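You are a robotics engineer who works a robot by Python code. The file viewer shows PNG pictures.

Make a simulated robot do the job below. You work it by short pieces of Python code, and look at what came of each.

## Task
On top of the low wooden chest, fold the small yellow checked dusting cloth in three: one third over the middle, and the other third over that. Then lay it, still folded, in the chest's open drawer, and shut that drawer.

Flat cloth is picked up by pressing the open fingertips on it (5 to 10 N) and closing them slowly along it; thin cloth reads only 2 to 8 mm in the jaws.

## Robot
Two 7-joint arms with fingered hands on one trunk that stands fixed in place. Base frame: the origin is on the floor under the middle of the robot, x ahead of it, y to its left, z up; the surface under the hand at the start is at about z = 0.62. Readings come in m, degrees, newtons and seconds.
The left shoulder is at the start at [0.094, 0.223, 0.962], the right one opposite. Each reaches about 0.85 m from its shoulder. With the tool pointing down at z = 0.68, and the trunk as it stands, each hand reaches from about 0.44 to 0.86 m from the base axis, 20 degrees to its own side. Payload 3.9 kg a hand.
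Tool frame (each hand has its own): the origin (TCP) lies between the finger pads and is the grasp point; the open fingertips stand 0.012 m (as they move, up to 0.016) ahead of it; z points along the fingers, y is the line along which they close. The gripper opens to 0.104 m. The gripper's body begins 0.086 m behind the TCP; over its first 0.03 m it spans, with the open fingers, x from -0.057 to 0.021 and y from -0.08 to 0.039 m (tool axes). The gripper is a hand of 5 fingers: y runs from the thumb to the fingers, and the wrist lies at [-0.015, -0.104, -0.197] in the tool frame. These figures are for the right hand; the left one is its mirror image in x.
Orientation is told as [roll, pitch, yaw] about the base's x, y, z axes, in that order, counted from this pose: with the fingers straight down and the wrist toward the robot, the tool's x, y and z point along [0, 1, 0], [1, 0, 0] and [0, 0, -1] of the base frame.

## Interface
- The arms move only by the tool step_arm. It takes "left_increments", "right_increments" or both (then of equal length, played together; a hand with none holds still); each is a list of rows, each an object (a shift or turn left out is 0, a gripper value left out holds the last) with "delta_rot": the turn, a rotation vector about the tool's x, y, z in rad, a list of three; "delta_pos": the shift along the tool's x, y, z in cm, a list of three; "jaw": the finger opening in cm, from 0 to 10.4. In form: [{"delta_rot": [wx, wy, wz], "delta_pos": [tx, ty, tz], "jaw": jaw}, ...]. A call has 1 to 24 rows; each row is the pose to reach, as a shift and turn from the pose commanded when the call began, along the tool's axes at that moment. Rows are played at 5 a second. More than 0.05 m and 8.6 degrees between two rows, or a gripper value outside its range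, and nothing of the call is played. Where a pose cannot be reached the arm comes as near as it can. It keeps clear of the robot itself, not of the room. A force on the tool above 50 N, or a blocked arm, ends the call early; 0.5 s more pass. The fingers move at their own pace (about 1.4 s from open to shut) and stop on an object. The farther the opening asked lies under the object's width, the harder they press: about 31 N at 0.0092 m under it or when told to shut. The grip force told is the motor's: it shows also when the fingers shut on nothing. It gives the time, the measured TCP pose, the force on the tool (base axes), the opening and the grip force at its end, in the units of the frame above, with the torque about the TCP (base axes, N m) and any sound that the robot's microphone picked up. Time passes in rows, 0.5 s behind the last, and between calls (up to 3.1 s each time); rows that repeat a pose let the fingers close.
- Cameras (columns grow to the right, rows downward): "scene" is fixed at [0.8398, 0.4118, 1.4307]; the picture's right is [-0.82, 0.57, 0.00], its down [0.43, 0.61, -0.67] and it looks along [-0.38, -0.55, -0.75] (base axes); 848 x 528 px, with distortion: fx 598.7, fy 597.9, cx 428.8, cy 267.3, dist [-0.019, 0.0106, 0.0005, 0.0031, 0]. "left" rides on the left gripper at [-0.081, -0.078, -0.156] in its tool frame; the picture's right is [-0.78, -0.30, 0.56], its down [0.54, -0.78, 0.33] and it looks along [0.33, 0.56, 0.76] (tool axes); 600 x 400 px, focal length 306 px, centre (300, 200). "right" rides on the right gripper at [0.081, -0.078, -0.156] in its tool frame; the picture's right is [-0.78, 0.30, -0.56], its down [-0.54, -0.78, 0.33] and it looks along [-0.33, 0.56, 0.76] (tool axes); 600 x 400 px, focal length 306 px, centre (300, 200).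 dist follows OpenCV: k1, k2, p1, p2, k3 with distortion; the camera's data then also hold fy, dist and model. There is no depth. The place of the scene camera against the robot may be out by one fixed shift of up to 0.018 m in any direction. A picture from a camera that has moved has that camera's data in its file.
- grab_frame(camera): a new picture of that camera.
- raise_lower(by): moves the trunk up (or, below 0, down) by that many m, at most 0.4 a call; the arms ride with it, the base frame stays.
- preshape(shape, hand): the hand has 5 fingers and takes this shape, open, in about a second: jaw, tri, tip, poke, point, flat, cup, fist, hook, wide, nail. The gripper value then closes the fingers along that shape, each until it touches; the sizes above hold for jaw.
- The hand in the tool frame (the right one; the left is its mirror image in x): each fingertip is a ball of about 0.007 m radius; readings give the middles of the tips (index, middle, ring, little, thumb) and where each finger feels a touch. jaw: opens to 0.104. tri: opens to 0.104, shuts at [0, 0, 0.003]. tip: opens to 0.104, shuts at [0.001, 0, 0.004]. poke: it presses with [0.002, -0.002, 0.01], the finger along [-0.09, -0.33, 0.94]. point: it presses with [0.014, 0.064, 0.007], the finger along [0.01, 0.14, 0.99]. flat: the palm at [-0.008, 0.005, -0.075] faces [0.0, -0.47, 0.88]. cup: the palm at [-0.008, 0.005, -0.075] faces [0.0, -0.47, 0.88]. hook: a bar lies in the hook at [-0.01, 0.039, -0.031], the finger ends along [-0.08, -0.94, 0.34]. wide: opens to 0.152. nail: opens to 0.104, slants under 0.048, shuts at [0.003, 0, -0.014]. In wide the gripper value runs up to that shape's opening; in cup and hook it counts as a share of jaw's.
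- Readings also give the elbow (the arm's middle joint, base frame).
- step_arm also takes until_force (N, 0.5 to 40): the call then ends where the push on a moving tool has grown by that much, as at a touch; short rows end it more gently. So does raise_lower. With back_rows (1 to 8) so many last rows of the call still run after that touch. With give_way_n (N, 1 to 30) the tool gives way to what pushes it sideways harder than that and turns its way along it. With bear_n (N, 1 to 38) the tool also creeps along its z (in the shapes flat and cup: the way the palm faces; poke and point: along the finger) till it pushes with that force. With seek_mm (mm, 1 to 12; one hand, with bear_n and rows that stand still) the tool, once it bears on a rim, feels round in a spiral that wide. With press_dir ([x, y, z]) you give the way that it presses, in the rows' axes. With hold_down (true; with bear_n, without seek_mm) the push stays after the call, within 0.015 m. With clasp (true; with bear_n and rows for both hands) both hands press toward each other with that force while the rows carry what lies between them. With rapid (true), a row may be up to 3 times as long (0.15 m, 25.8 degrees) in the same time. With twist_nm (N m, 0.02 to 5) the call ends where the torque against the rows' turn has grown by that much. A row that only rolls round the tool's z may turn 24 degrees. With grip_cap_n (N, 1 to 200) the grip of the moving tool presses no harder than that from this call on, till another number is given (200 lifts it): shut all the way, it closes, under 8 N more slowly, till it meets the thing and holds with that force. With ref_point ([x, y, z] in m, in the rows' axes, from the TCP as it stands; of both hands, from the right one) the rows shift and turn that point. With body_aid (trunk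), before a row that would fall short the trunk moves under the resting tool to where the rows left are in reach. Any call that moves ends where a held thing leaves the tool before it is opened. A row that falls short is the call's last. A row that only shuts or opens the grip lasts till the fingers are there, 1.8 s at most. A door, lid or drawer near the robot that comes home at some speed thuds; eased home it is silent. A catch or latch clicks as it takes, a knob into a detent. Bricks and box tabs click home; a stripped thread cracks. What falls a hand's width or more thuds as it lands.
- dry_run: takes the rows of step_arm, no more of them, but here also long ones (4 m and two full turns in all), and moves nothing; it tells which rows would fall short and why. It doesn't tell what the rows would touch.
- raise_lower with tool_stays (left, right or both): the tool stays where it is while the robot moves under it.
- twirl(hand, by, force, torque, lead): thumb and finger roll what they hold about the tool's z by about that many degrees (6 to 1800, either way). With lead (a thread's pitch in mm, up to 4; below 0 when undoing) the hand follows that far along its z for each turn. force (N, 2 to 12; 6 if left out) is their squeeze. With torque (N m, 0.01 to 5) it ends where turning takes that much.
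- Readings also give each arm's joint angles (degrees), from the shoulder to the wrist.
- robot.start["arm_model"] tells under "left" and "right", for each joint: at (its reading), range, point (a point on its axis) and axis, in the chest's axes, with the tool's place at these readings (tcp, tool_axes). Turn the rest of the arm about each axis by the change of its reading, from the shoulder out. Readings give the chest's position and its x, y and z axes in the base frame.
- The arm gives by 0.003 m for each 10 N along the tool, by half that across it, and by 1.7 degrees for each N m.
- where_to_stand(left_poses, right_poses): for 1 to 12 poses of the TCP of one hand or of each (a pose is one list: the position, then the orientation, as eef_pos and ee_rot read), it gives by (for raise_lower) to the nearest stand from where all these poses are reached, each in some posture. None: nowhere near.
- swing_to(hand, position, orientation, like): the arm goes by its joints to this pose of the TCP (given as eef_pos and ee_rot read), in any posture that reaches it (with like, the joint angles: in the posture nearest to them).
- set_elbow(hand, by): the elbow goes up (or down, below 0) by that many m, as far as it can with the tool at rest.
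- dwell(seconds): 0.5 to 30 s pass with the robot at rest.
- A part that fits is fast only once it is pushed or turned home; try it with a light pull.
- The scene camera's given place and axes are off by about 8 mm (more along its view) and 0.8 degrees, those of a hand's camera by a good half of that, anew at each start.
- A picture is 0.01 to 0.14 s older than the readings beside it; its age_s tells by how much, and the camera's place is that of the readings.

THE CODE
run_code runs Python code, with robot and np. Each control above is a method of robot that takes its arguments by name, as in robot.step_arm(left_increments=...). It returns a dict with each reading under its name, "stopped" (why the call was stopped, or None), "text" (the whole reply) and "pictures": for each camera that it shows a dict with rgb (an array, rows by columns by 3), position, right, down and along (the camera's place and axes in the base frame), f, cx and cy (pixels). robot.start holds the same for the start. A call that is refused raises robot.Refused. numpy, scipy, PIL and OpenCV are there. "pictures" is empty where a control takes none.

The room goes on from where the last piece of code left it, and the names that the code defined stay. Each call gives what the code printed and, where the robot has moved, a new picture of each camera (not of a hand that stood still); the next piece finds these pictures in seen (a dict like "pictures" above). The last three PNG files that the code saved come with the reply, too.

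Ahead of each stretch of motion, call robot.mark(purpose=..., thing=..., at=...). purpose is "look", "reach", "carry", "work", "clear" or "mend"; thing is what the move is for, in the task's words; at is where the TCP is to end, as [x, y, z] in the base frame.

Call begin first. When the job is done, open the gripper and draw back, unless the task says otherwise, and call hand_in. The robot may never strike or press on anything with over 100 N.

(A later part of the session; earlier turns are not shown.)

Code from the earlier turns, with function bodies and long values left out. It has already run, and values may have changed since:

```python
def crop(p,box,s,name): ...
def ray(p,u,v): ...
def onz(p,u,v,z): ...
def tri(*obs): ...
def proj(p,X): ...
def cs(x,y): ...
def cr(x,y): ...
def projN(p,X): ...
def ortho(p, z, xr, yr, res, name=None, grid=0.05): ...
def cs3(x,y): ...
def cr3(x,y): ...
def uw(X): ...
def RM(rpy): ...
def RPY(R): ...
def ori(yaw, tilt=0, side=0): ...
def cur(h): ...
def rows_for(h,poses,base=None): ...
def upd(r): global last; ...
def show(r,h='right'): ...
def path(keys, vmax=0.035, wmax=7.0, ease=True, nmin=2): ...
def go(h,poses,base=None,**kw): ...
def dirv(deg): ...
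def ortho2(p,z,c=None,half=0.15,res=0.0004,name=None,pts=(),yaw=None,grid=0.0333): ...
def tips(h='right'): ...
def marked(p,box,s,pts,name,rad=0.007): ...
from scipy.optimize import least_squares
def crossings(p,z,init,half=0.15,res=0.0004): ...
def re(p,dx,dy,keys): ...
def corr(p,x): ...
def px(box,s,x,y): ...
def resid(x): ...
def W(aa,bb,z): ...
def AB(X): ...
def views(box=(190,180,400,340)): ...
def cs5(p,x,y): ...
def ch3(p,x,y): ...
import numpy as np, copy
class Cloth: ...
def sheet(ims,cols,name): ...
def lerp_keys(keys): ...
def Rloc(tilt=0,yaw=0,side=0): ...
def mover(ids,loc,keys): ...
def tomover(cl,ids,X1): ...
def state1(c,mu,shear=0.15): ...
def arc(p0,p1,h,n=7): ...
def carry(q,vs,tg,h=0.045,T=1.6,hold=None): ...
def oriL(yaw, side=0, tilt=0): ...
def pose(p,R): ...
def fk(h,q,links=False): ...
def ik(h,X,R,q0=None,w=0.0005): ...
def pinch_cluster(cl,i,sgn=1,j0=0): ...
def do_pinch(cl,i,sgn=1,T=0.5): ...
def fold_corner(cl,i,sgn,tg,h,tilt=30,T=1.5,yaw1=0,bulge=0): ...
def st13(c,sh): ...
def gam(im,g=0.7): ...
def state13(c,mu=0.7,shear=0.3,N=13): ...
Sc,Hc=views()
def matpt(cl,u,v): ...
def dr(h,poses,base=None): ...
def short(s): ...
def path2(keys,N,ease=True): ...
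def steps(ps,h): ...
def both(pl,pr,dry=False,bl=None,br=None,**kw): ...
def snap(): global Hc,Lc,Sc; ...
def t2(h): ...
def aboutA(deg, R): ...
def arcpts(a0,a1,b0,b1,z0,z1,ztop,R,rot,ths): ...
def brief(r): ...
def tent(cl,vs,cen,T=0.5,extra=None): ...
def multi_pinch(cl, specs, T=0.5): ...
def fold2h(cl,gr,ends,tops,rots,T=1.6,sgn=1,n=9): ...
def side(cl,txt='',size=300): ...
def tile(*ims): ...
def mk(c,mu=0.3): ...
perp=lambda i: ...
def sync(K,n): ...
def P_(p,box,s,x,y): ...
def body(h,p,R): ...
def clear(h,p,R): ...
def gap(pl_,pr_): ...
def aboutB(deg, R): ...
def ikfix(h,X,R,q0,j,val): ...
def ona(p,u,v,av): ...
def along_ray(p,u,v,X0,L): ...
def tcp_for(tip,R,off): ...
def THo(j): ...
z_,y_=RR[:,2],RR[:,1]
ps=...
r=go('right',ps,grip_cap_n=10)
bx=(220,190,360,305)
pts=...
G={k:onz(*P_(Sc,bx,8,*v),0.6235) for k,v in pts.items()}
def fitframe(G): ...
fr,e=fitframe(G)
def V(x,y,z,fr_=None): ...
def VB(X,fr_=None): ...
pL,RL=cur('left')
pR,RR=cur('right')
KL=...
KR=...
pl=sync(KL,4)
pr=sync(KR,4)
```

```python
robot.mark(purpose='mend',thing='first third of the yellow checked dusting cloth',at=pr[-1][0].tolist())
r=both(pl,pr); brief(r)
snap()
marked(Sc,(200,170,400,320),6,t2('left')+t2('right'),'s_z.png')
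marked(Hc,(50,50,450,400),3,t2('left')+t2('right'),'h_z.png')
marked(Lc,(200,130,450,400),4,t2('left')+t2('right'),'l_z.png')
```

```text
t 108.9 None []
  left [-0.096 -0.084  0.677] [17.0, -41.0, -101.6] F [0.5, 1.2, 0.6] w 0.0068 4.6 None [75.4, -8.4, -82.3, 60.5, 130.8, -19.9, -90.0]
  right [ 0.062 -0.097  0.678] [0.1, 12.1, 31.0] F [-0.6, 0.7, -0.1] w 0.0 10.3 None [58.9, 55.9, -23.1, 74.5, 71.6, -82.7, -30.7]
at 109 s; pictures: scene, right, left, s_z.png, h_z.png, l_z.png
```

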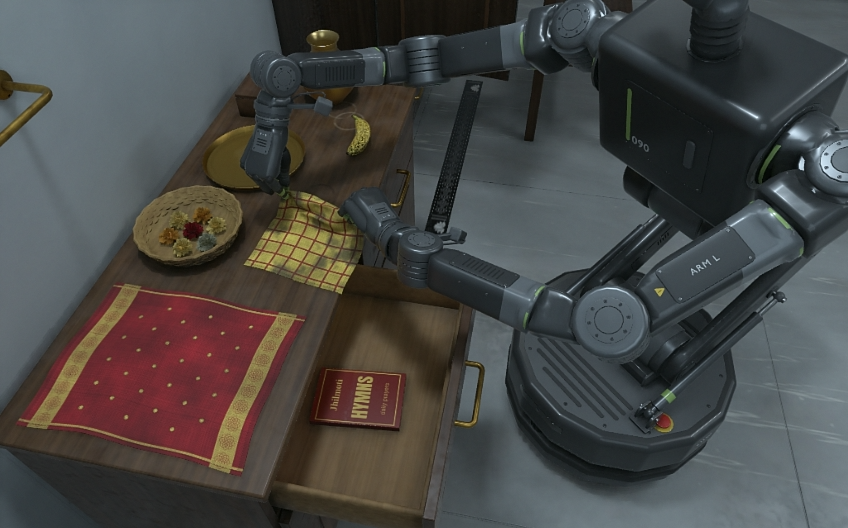

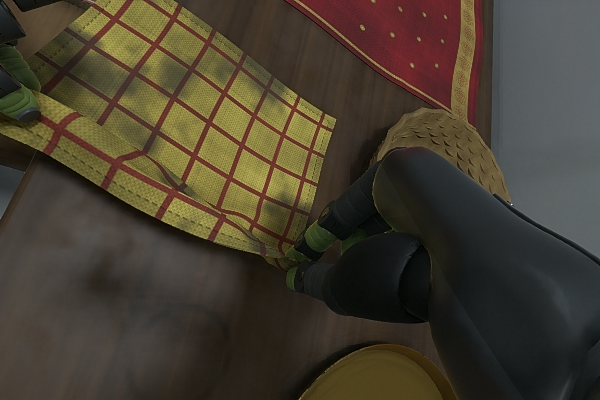

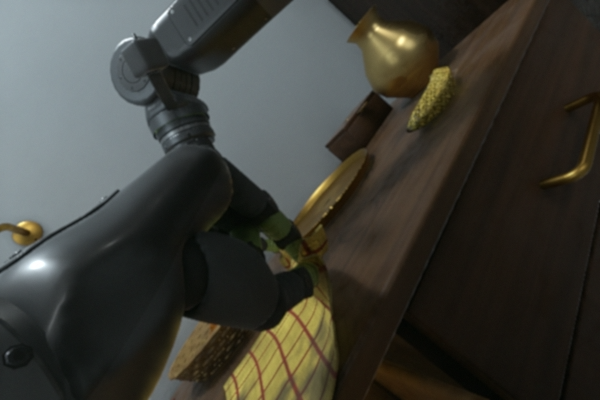

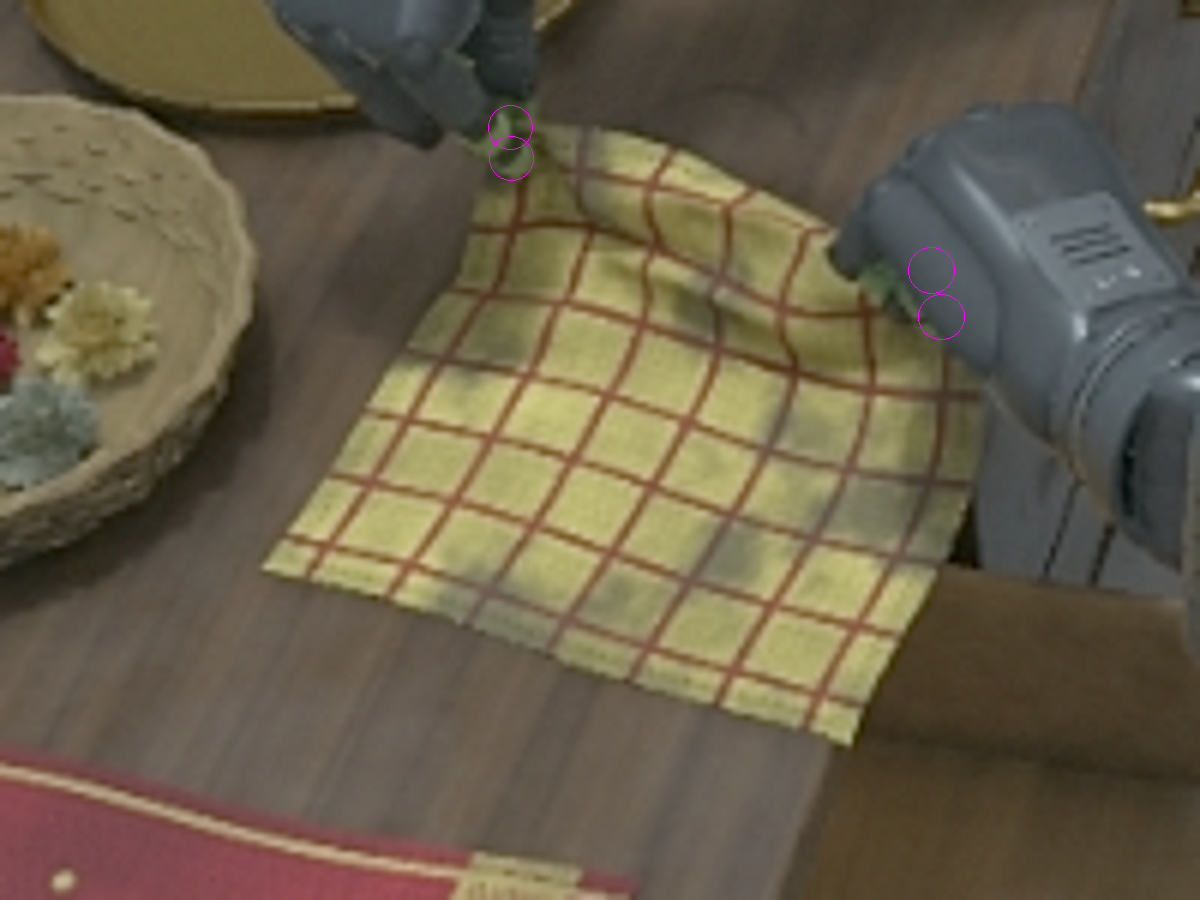

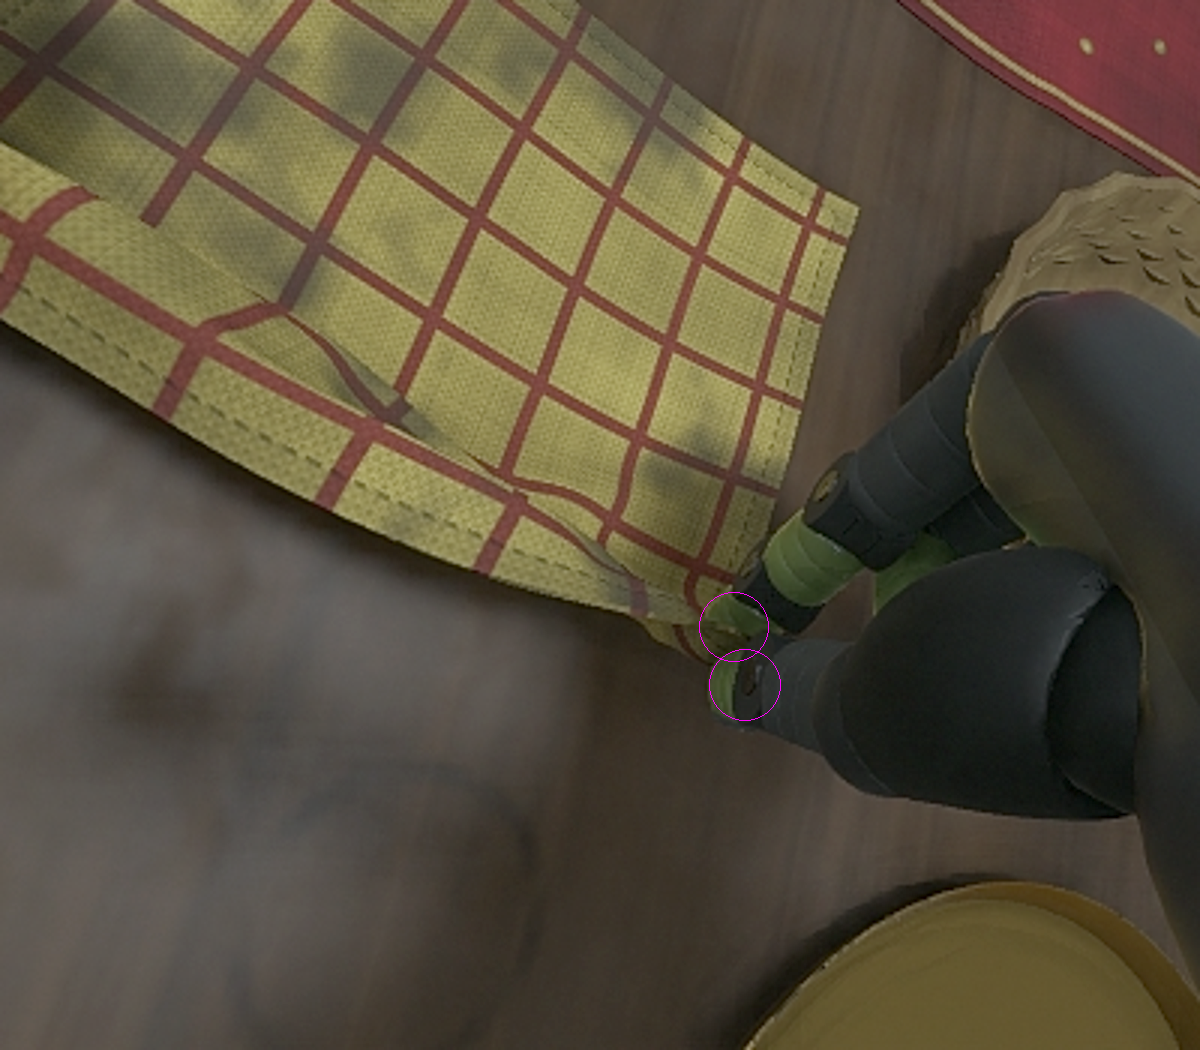

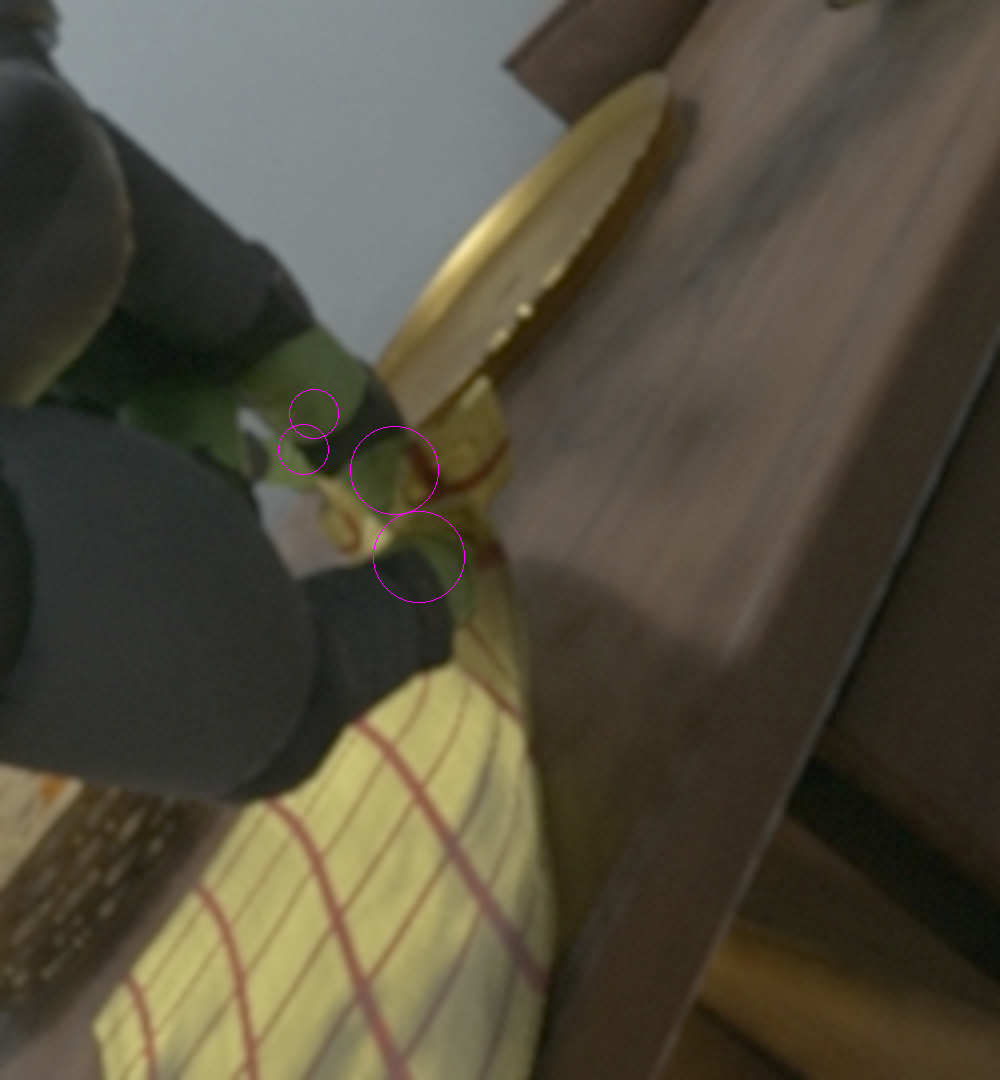

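```python
bh=(50,50,450,400); bs=(200,170,400,320)
Hs={'L1 s14':((25,243),(870,290)),'L2 s14':((200,340),(803,240)),'L3 s14':((368,428),(727,205)),'L4 s14':((517,497),(652,187)),'L5 s14':((625,572),(582,175)),
'L2 e':((165,415),(815,222)),'L3 e':((323,508),(750,192)),'L4 e':((483,570),(672,148)),'L5 e':((640,615),(588,130)),
'L2 s43':((283,310),(783,312)),'L3 s43':((400,415),(722,283)),'L5 s43':((605,535),(590,227)),'L6 s43':((700,572),(512,230)),
'L3 s71':((433,322),(715,347)),'L4 s71':((540,385),(643,323)),'L5 s71':((640,438),(568,303)),'L6 s71':((737,475),(490,293))}
T={}
for k,(h,s) in Hs.items():
    X,e=tri(P_(Hc,bh,3,*h),P_(Sc,bs,6,*s)); T[k]=X; print(k,AB(X),e)
print([AB(x) for x in t2('left')],[AB(x) for x in t2('right')])
ch=[np.mean(t2('left'),0)]+[T['L%d s14'%i] for i in range(1,6)]+[np.mean(t2('right'),0)]
print(np.linalg.norm(np.diff(ch,axis=0),axis=1),np.linalg.norm(np.diff(ch,axis=0),axis=1).sum(),np.linalg.norm(ch[0]-ch[-1]))
pts={'nl':(850,745),'fl':(262,570),'L0 s186':(823,695),'L1 s186':(737,668),'L2 s186':(652,645),'L3 s186':(570,617),'L4 s186':(490,588),'L5 s186':(408,563),'L6 s186':(327,547),'L0 s157':(860,625),'L1 s157':(772,603),'L2 s157':(692,578),'L3 s157':(612,553),'L4 s157':(530,527),'L5 s157':(452,502),'L6 s157':(368,485),'L3 s129':(652,487),'L4 s129':(572,460),'L5 s129':(492,437),'L6 s129':(408,418)}
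G={k:onz(*P_(Sc,bs,6,*v),0.6235) for k,v in pts.items()}
fr,e=fitframe(G); print(fr,np.degrees(fr[2]),e,AB(G['nl']),AB(G['fl']))
print(VB(cur('left')[0]),VB(cur('right')[0]))
```

```text
L1 s14 [-0.074 -0.087  0.667] [0.0036, 0.0036]
L2 s14 [-0.047 -0.091  0.675] [0.0013, 0.0013]
L3 s14 [-0.019 -0.093  0.679] [0.0005, 0.0005]
L4 s14 [ 0.007 -0.092  0.679] [0.0002, 0.0002]
L5 s14 [ 0.034 -0.094  0.673] [0.0003, 0.0003]
L2 e [-0.045 -0.104  0.671] [0.0018, 0.0018]
L3 e [-0.019 -0.107  0.672] [0.0003, 0.0003]
L4 e [ 0.007 -0.107  0.683] [0.0, 0.0]
L5 e [ 0.035 -0.102  0.685] [0.0004, 0.0004]
L2 s43 [-0.043 -0.076  0.656] [0.0007, 0.0007]
L3 s43 [-0.017 -0.083  0.654] [0.0015, 0.0015]
L5 s43 [ 0.03  -0.086  0.659] [0.0006, 0.0006]
L6 s43 [ 0.056 -0.082  0.653] [0.0001, 0.0001]
L3 s71 [-0.023 -0.061  0.647] [0.0037, 0.0037]
L4 s71 [ 0.003 -0.062  0.649] [0.0036, 0.0036]
L5 s71 [ 0.028 -0.061  0.65 ] [0.003, 0.003]
L6 s71 [ 0.054 -0.057  0.65 ] [0.0029, 0.0029]
[array([-0.092, -0.089,  0.679]), array([-0.098, -0.08 ,  0.669])] [array([ 0.06 , -0.094,  0.672]), array([ 0.065, -0.104,  0.675])]
[0.022 0.028 0.028 0.027 0.027 0.029] 0.16112314305965109 0.15788242114504225
[-0.023 -0.049  0.011] 0.6032389992819358 0.0028401939166525433 [-0.126  0.05   0.624] [0.072 0.053 0.623]
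[-0.073 -0.034  0.677] [ 0.085 -0.049  0.678]
at 109 s; pictures: none, as the robot has not moved
```

```python
pL,RL=cur('left'); pR,RR=cur('right')
KL=[(pL,RL),(V(-0.075,-0.052,0.664),RL),(V(-0.076,-0.064,0.650),RL)]
KR=[(pR,RR),(V(0.084,-0.062,0.665),ori(33,10-16)),(V(0.084,-0.072,0.651),ori(35,0))]
pl=sync(KL,3); pr=sync(KR,3)
print(dr('left',pl)); print(dr('right',pr)); print([round(float(np.linalg.norm(x[0]-y[0])),3) for x,y in zip(pl,pr)],clear('left',*pl[-1]),clear('right',*pr[-1]))
```

```text
every row is in reach | 
every row is in reach | 
[0.159, 0.159, 0.159, 0.16, 0.16, 0.16] [(0.026, 'top th ip'), (0.041, 'top idx dip')] [(0.033, 'top idx dip'), (0.039, 'top th ip')]
at 109 s; pictures: scene
```

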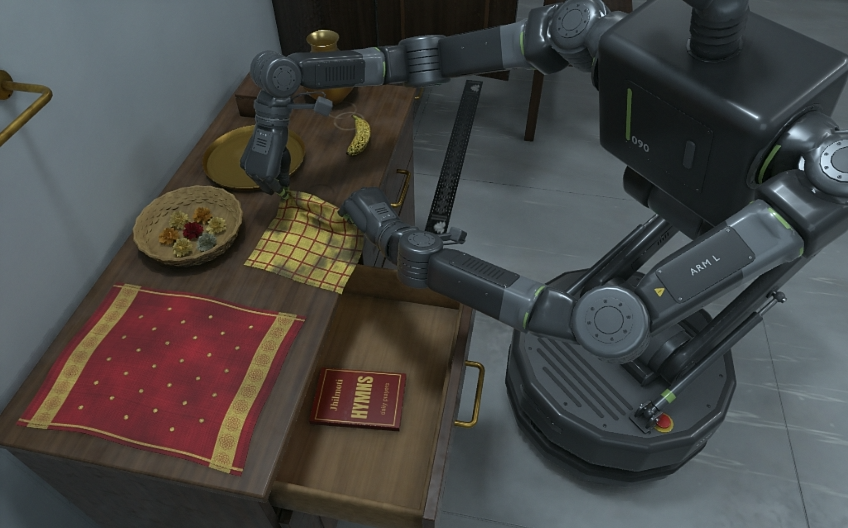

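```python
robot.mark(purpose='mend',thing='first third of the yellow checked dusting cloth',at=pr[-1][0].tolist())
r=both(pl,pr); brief(r)
snap()
marked(Sc,(200,170,400,320),6,t2('left')+t2('right'),'s_z.png')
marked(Hc,(0,0,400,350),3,t2('left')+t2('right'),'h_z.png')
marked(Lc,(200,130,450,400),4,t2('left')+t2('right'),'l_z.png')
```

```text
t 110.6 None []
  left [-0.098 -0.114  0.65 ] [17.2, -41.0, -101.7] F [0.3, 0.6, -0.2] w 0.0068 4.7 None [70.8, -10.7, -82.4, 59.5, 128.5, -18.1, -92.2]
  right [ 0.062 -0.121  0.653] [-0.1, 0.0, 34.9] F [1.2, 0.1, -0.5] w 0.0 9.6 None [41.6, 60.3, -11.7, 77.7, 84.3, -69.7, -42.7]
at 111 s; pictures: scene, right, left, s_z.png, h_z.png, l_z.png
```

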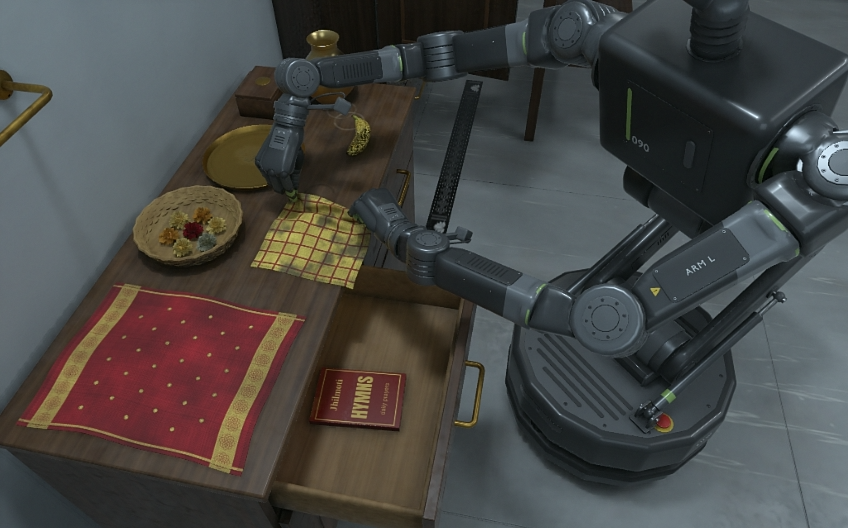

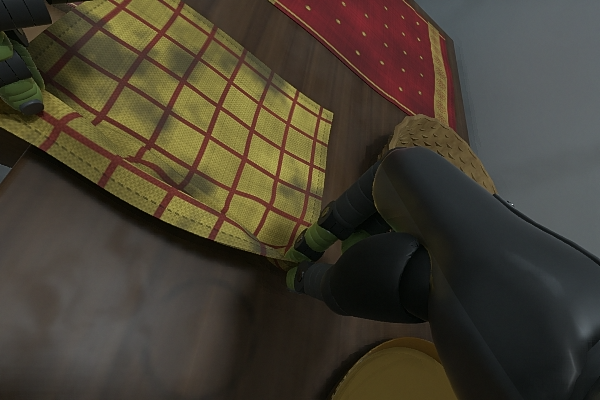

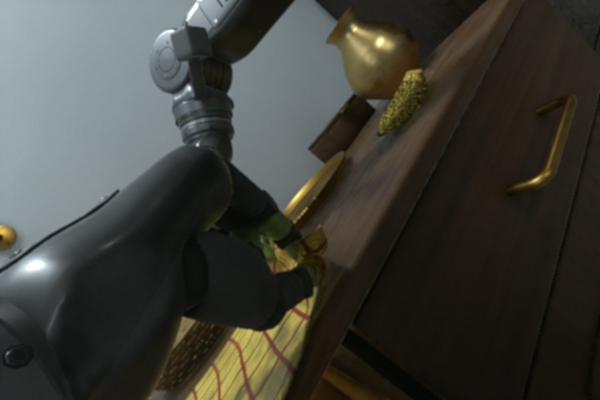

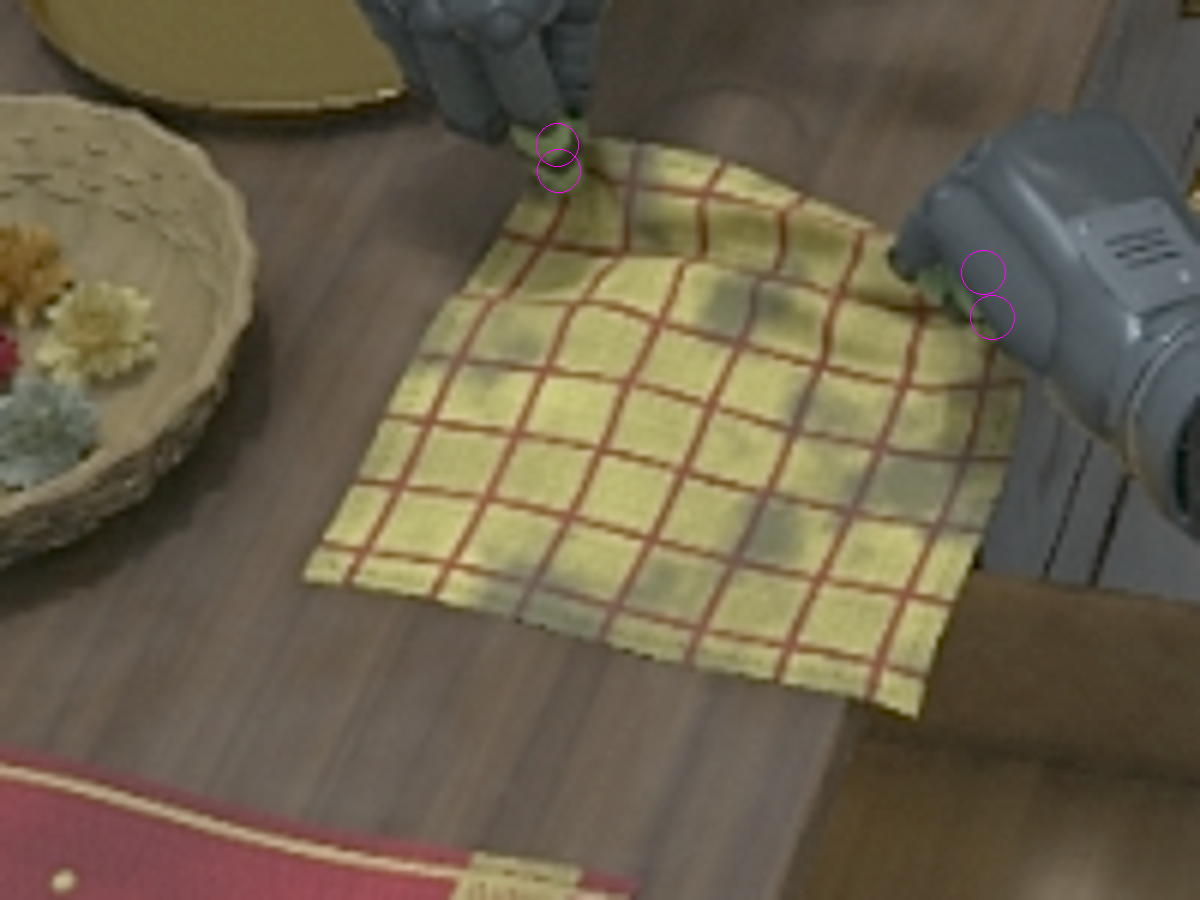

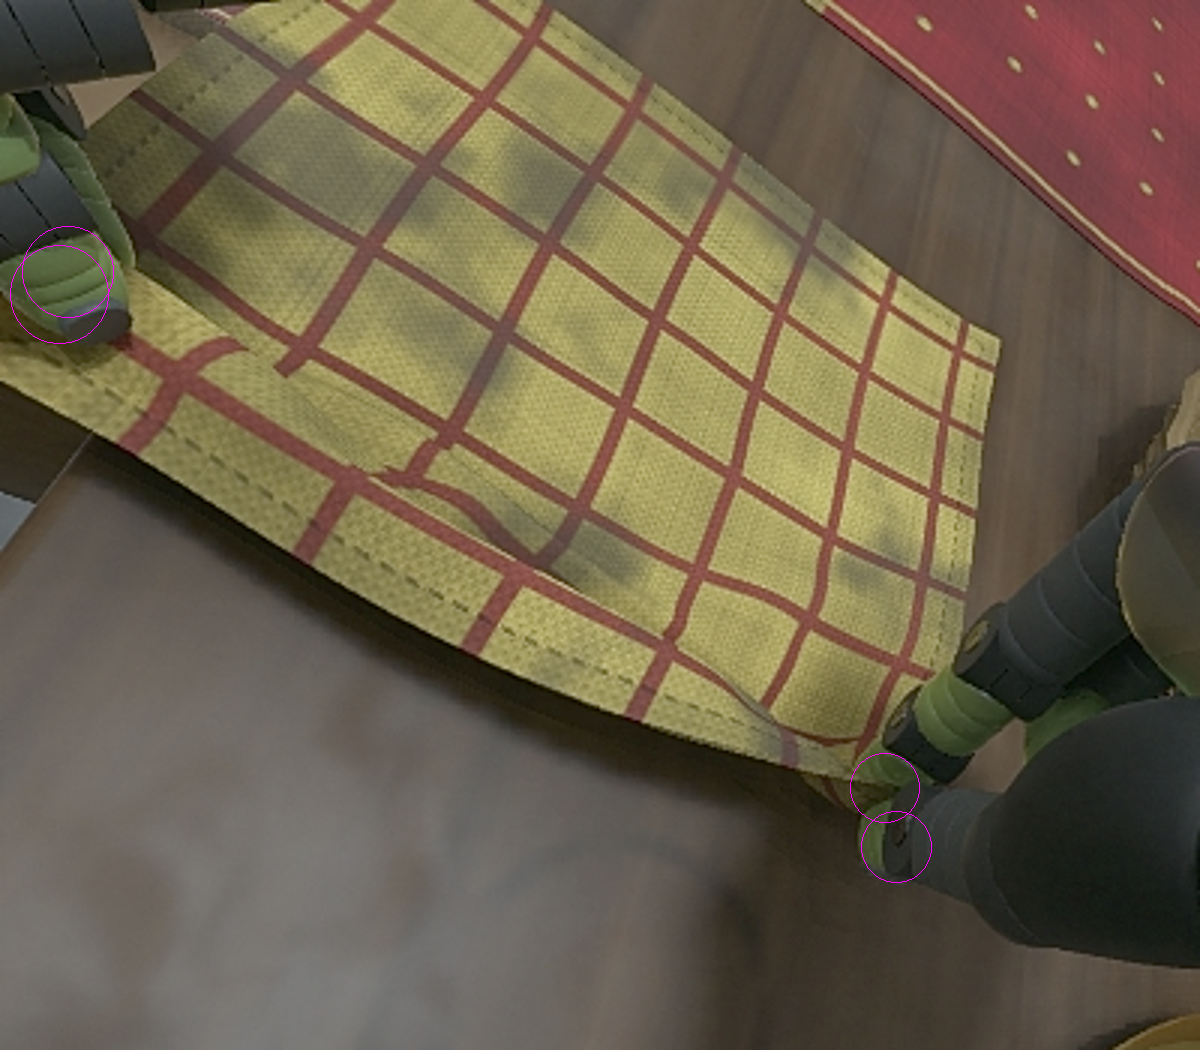

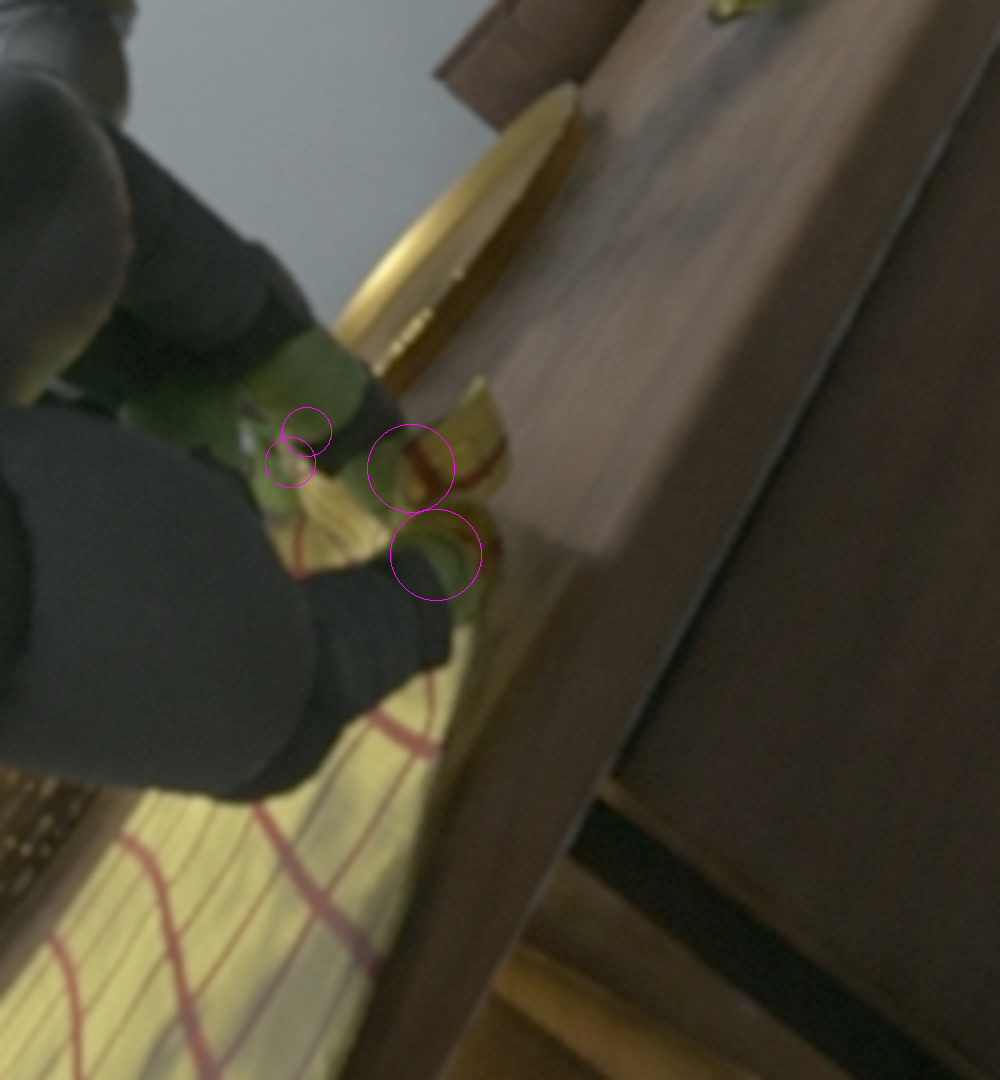

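```python
bh=(0,0,400,350); bs=(200,170,400,320)
Hs={'L2 s14':((350,483),(858,245)),'L3 s14':((518,578),(783,213)),'L4 s14':((672,648),(708,197)),'L5 s14':((778,722),(633,187)),
'L2 e':((303,560),(862,228)),'L3 e':((470,652),(802,197)),'L4 e':((633,718),(725,163)),'L5 e':((792,765),(640,145)),
'L2 s43':((410,478),(840,295)),'L3 s43':((542,563),(777,272)),'L6 s43':((862,738),(545,243)),
'L1 s71':((305,352),(908,383)),'L2 s71':((455,437),(820,365)),'L3 s71':((578,510),(742,342)),'L4 s71':((698,575),(660,320)),'L5 s71':((812,618),(577,305)),'L6 s71':((905,663),(493,303)),
'L0 s100':((217,155),(963,457)),'L1 s100':((375,245),(880,450)),'L2 s100':((505,335),(797,432)),'L3 s100':((622,407),(710,405)),'L4 s100':((735,477),(627,383)),'L5 s100':((830,540),(545,370)),'L6 s100':((925,578),(458,360)),
'L0 s129':((293,78),(938,520)),'L1 s129':((432,167),(850,512)),'L2 s129':((552,243),(767,492)),'L3 s129':((660,322),(683,470)),'L4 s129':((757,390),(600,450)),'L5 s129':((850,450),(517,435)),'L6 s129':((938,497),(427,422)),
'L1 s157':((487,100),(820,578)),'L3 s157':((697,247),(652,540)),'L6 s157':((947,418),(397,487)),'L1 s186':((540,38),(792,647)),'L3 s186':((730,183),(618,607)),'L6 s186':((958,355),(362,553)),'fl':((1000,340),(305,578))}
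T={}
for k,(h,s) in Hs.items():
    X,e=tri(P_(Hc,bh,3,*h),P_(Sc,bs,6,*s)); T[k]=X
G={k:v for k,v in T.items() if k[-3:] in('129','157','186')}
fr,e=fitframe(G); print(fr,np.degrees(fr[2]),e)
for k,v in T.items(): print(k,VB(v))
print([VB(x) for x in t2('left')],[VB(x) for x in t2('right')])
```

```text
[-0.026 -0.058  0.097] 5.566865597710378 0.0030429835823891846
L2 s14 [-0.029 -0.059  0.649]
L3 s14 [-0.001 -0.063  0.653]
L4 s14 [ 0.026 -0.063  0.654]
L5 s14 [ 0.053 -0.064  0.65 ]
L2 e [-0.027 -0.071  0.645]
L3 e [-0.002 -0.076  0.648]
L4 e [ 0.025 -0.078  0.655]
L5 e [ 0.054 -0.075  0.659]
L2 s43 [-0.024 -0.047  0.637]
L3 s43 [ 0.001 -0.051  0.637]
L6 s43 [ 0.081 -0.05   0.63 ]
L1 s71 [-0.053 -0.027  0.624]
L2 s71 [-0.023 -0.027  0.623]
L3 s71 [ 0.004 -0.03   0.625]
L4 s71 [ 0.033 -0.031  0.626]
L5 s71 [ 0.06  -0.028  0.628]
L6 s71 [ 0.089 -0.024  0.625]
L0 s100 [-0.083  0.001  0.626]
L1 s100 [-0.055  0.004  0.624]
L2 s100 [-0.026  0.002  0.623]
L3 s100 [ 0.003 -0.     0.625]
L4 s100 [ 0.032 -0.002  0.626]
L5 s100 [ 0.061 -0.002  0.623]
L6 s100 [0.089 0.002 0.625]
L0 s129 [-0.084  0.028  0.626]
L1 s129 [-0.056  0.031  0.624]
L2 s129 [-0.028  0.03   0.625]
L3 s129 [0.001 0.028 0.624]
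L4 s129 [0.029 0.027 0.624]
L5 s129 [0.058 0.027 0.623]
L6 s129 [0.087 0.03  0.624]
L1 s157 [-0.057  0.058  0.624]
L3 s157 [-0.001  0.057  0.624]
L6 s157 [0.084 0.058 0.624]
L1 s186 [-0.058  0.087  0.624]
L3 s186 [-0.001  0.086  0.624]
L6 s186 [0.083 0.085 0.623]
fl [0.094 0.101 0.625]
[array([-0.072, -0.054,  0.652]), array([-0.078, -0.045,  0.642])] [array([ 0.08 , -0.067,  0.648]), array([ 0.085, -0.077,  0.649])]
at 111 s; pictures: none, as the robot has not moved
```

```python
pL,RL=cur('left'); pR,RR=cur('right')
print(VB(pL),VB(pR))
Y0=34.7+np.degrees(fr[2])
def Rr_(d): return ori(Y0-2,-d)
KL=[(pL,RL),(V(-0.077,-0.043,0.657),RL),(V(-0.077,-0.030,0.660),RL),(V(-0.077,-0.016,0.657),RL),(V(-0.077,-0.003,0.648),RL)]
KR=[(pR,RR),(V(0.083,-0.050,0.668),Rr_(16)),(V(0.083,-0.025,0.672),Rr_(30)),(V(0.083,0.0,0.666),Rr_(40)),(V(0.083,0.022,0.650),Rr_(47))]
pl=sync(KL,3); pr=sync(KR,3)
print(dr('left',pl)); print(dr('right',pr)); print([round(float(np.linalg.norm(x[0]-y[0])),3) for x,y in zip(pl,pr)],clear('left',*pl[-1]),clear('right',*pr[-1]),gap(pl[-1],pr[-1]))
```

```text
[-0.077 -0.049  0.65 ] [ 0.082 -0.071  0.653]
every row is in reach | 
every row is in reach | 
[0.16, 0.16, 0.161, 0.161, 0.161, 0.161, 0.161, 0.161, 0.161, 0.161, 0.162, 0.162] [(0.021, 'top th ip'), (0.039, 'top idx dip')] [(-0.003, 'basket lit pip'), (0.012, 'basket ring pip')] (0.098, 'lit mcp', 'cam')
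at 111 s; pictures: scene
```

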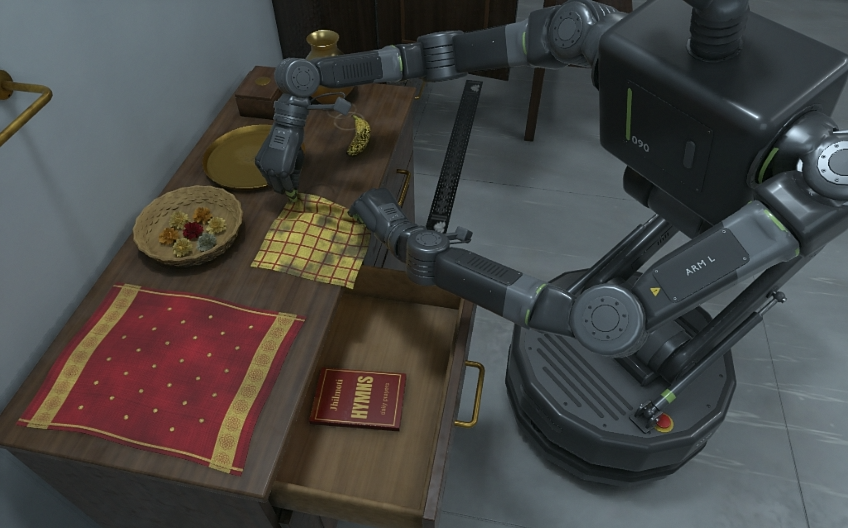

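```python
KL=[(pL,RL),(V(-0.077,-0.043,0.656),RL),(V(-0.077,-0.032,0.659),RL),(V(-0.077,-0.020,0.658),RL)]
KR=[(pR,RR),(V(0.083,-0.053,0.666),ori(Y0,-16)),(V(0.083,-0.031,0.671),ori(Y0+2,-30)),(V(0.083,-0.008,0.668),ori(Y0+5,-40))]
pl=sync(KL,3); pr=sync(KR,3)
print(dr('right',pr),clear('right',*pr[-1]))
robot.mark(purpose='work',thing='first third of the yellow checked dusting cloth',at=pr[-1][0].tolist())
r=both(pl,pr); brief(r)
snap()
marked(Sc,(200,170,400,320),6,t2('left')+t2('right'),'s_z.png')
marked(Hc,(0,0,400,400),3,t2('left')+t2('right'),'h_z.png')
marked(Lc,(200,130,450,400),4,t2('left')+t2('right'),'l_z.png')
```

```text
every row is in reach |  [(0.022, 'basket lit pip'), (0.025, 'basket ring pip')]
t 113.1 None []
  left [-0.101 -0.086  0.659] [17.2, -41.0, -101.6] F [-0.5, -0.2, 0.0] w 0.0068 4.5 None [72.8, -8.3, -81.6, 59.8, 130.9, -20.3, -93.1]
  right [ 0.056 -0.058  0.665] [0.3, 40.0, 45.8] F [-0.6, -0.3, -0.1] w 0.0 9.7 None [82.2, 36.8, -44.5, 48.8, 53.2, -99.7, -44.3]
at 113 s; pictures: scene, right, left, s_z.png, h_z.png, l_z.png
```

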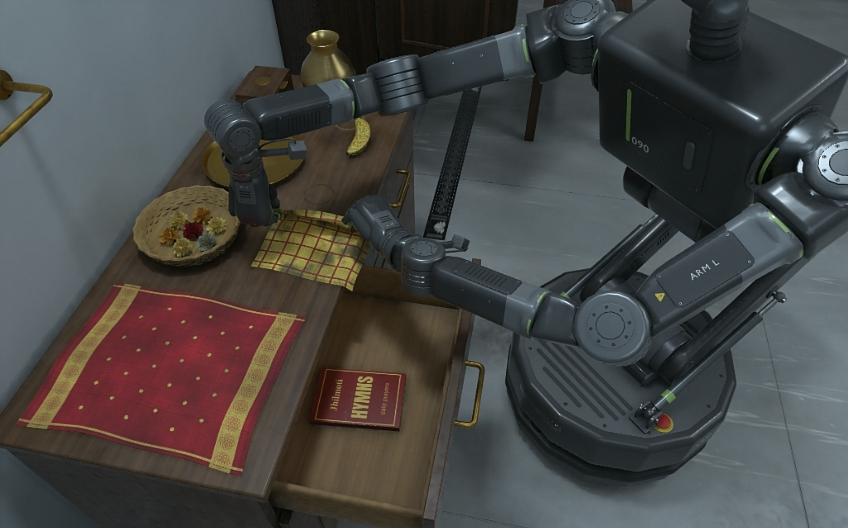

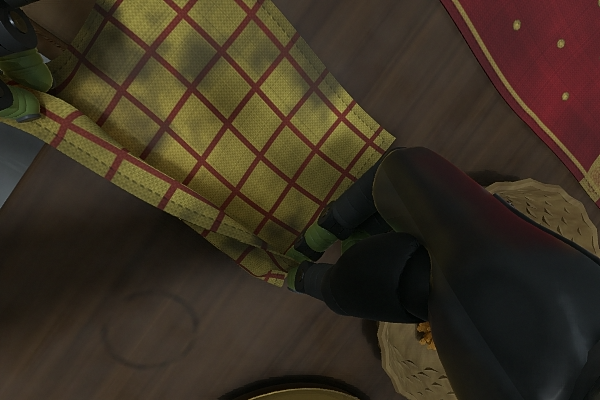

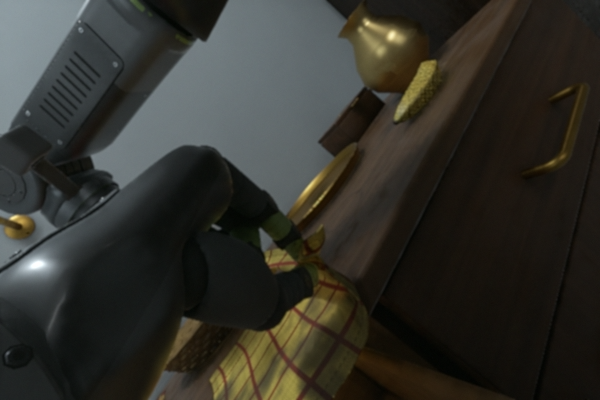

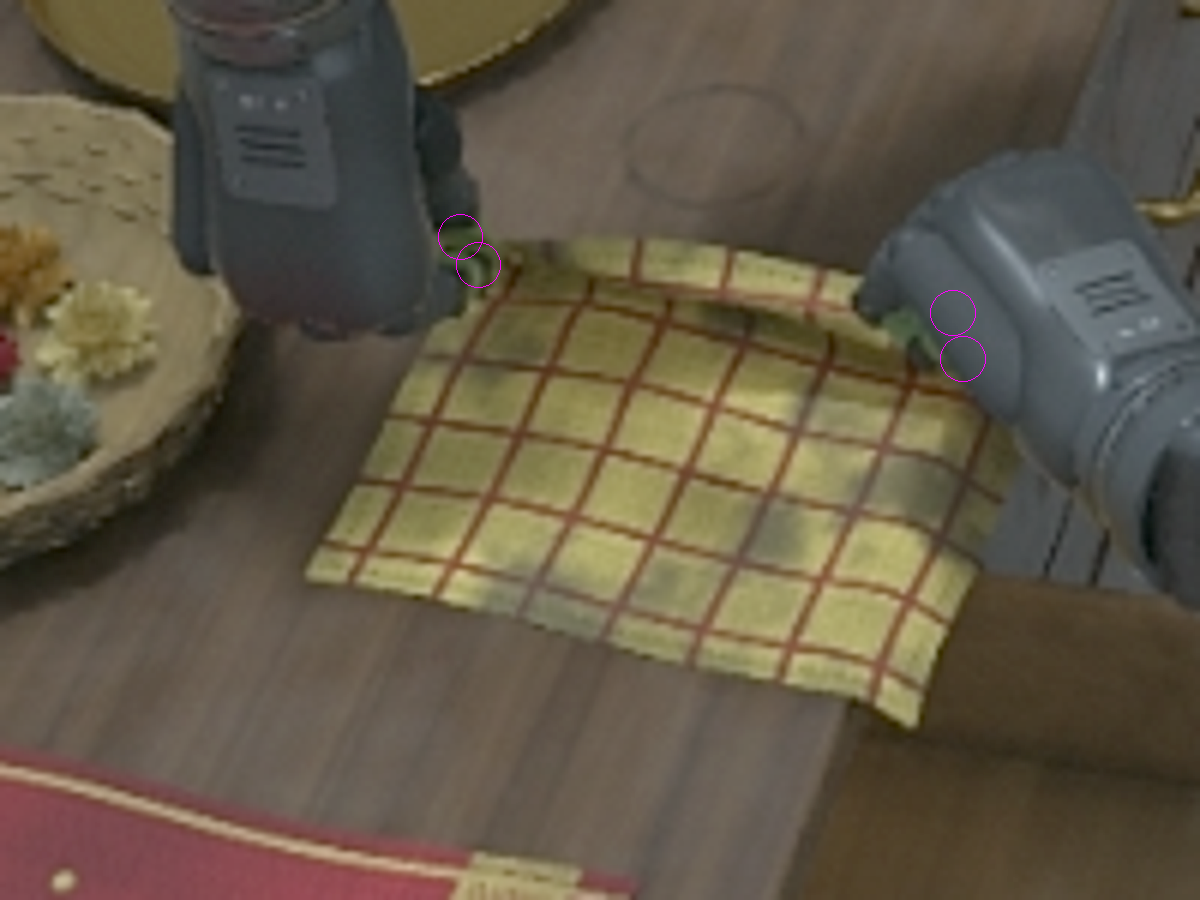

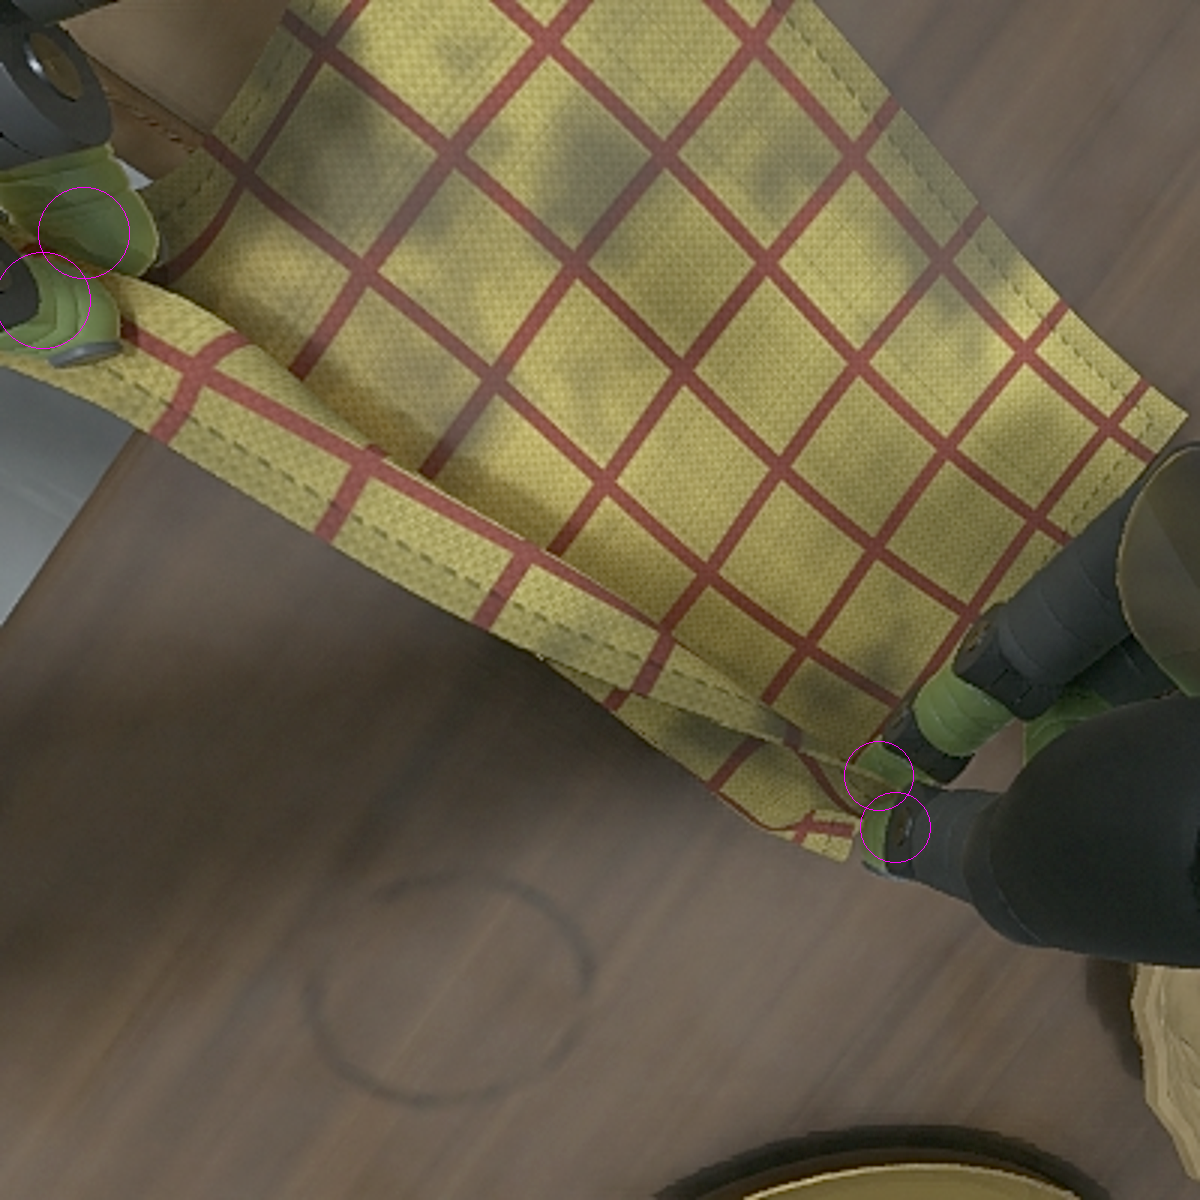

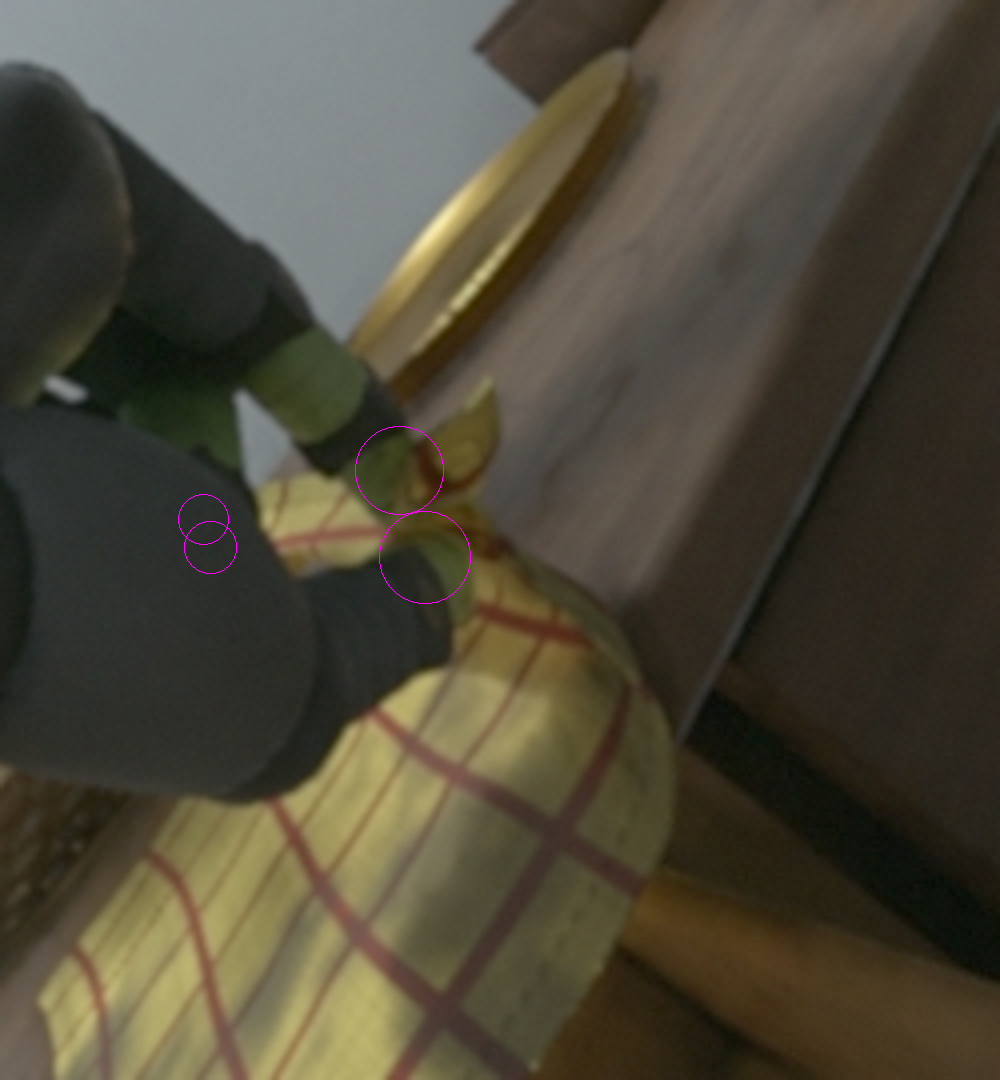

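```python
pL,RL=cur('left'); pR,RR=cur('right')
KL=[(pL,RL),(V(-0.077,-0.008,0.655),RL),(V(-0.077,0.003,0.647),RL)]
KR=[(pR,RR),(V(0.083,0.009,0.662),ori(Y0+9,-46)),(V(0.083,0.024,0.650),ori(Y0+13,-49))]
pl=sync(KL,3); pr=sync(KR,3)
print(dr('right',pr),dr('left',pl),[clear('right',*x) for x in pr[-3:]],gap(pl[-1],pr[-1]))
```

```text
every row is in reach |  every row is in reach |  [[(0.011, 'basket lit pip'), (0.022, 'top idx dip')], [(0.009, 'basket lit pip'), (0.017, 'top idx dip')], [(0.01, 'basket lit pip'), (0.012, 'top idx dip')]] (0.082, 'lit mcp', 'cam')
at 113 s; pictures: scene
```

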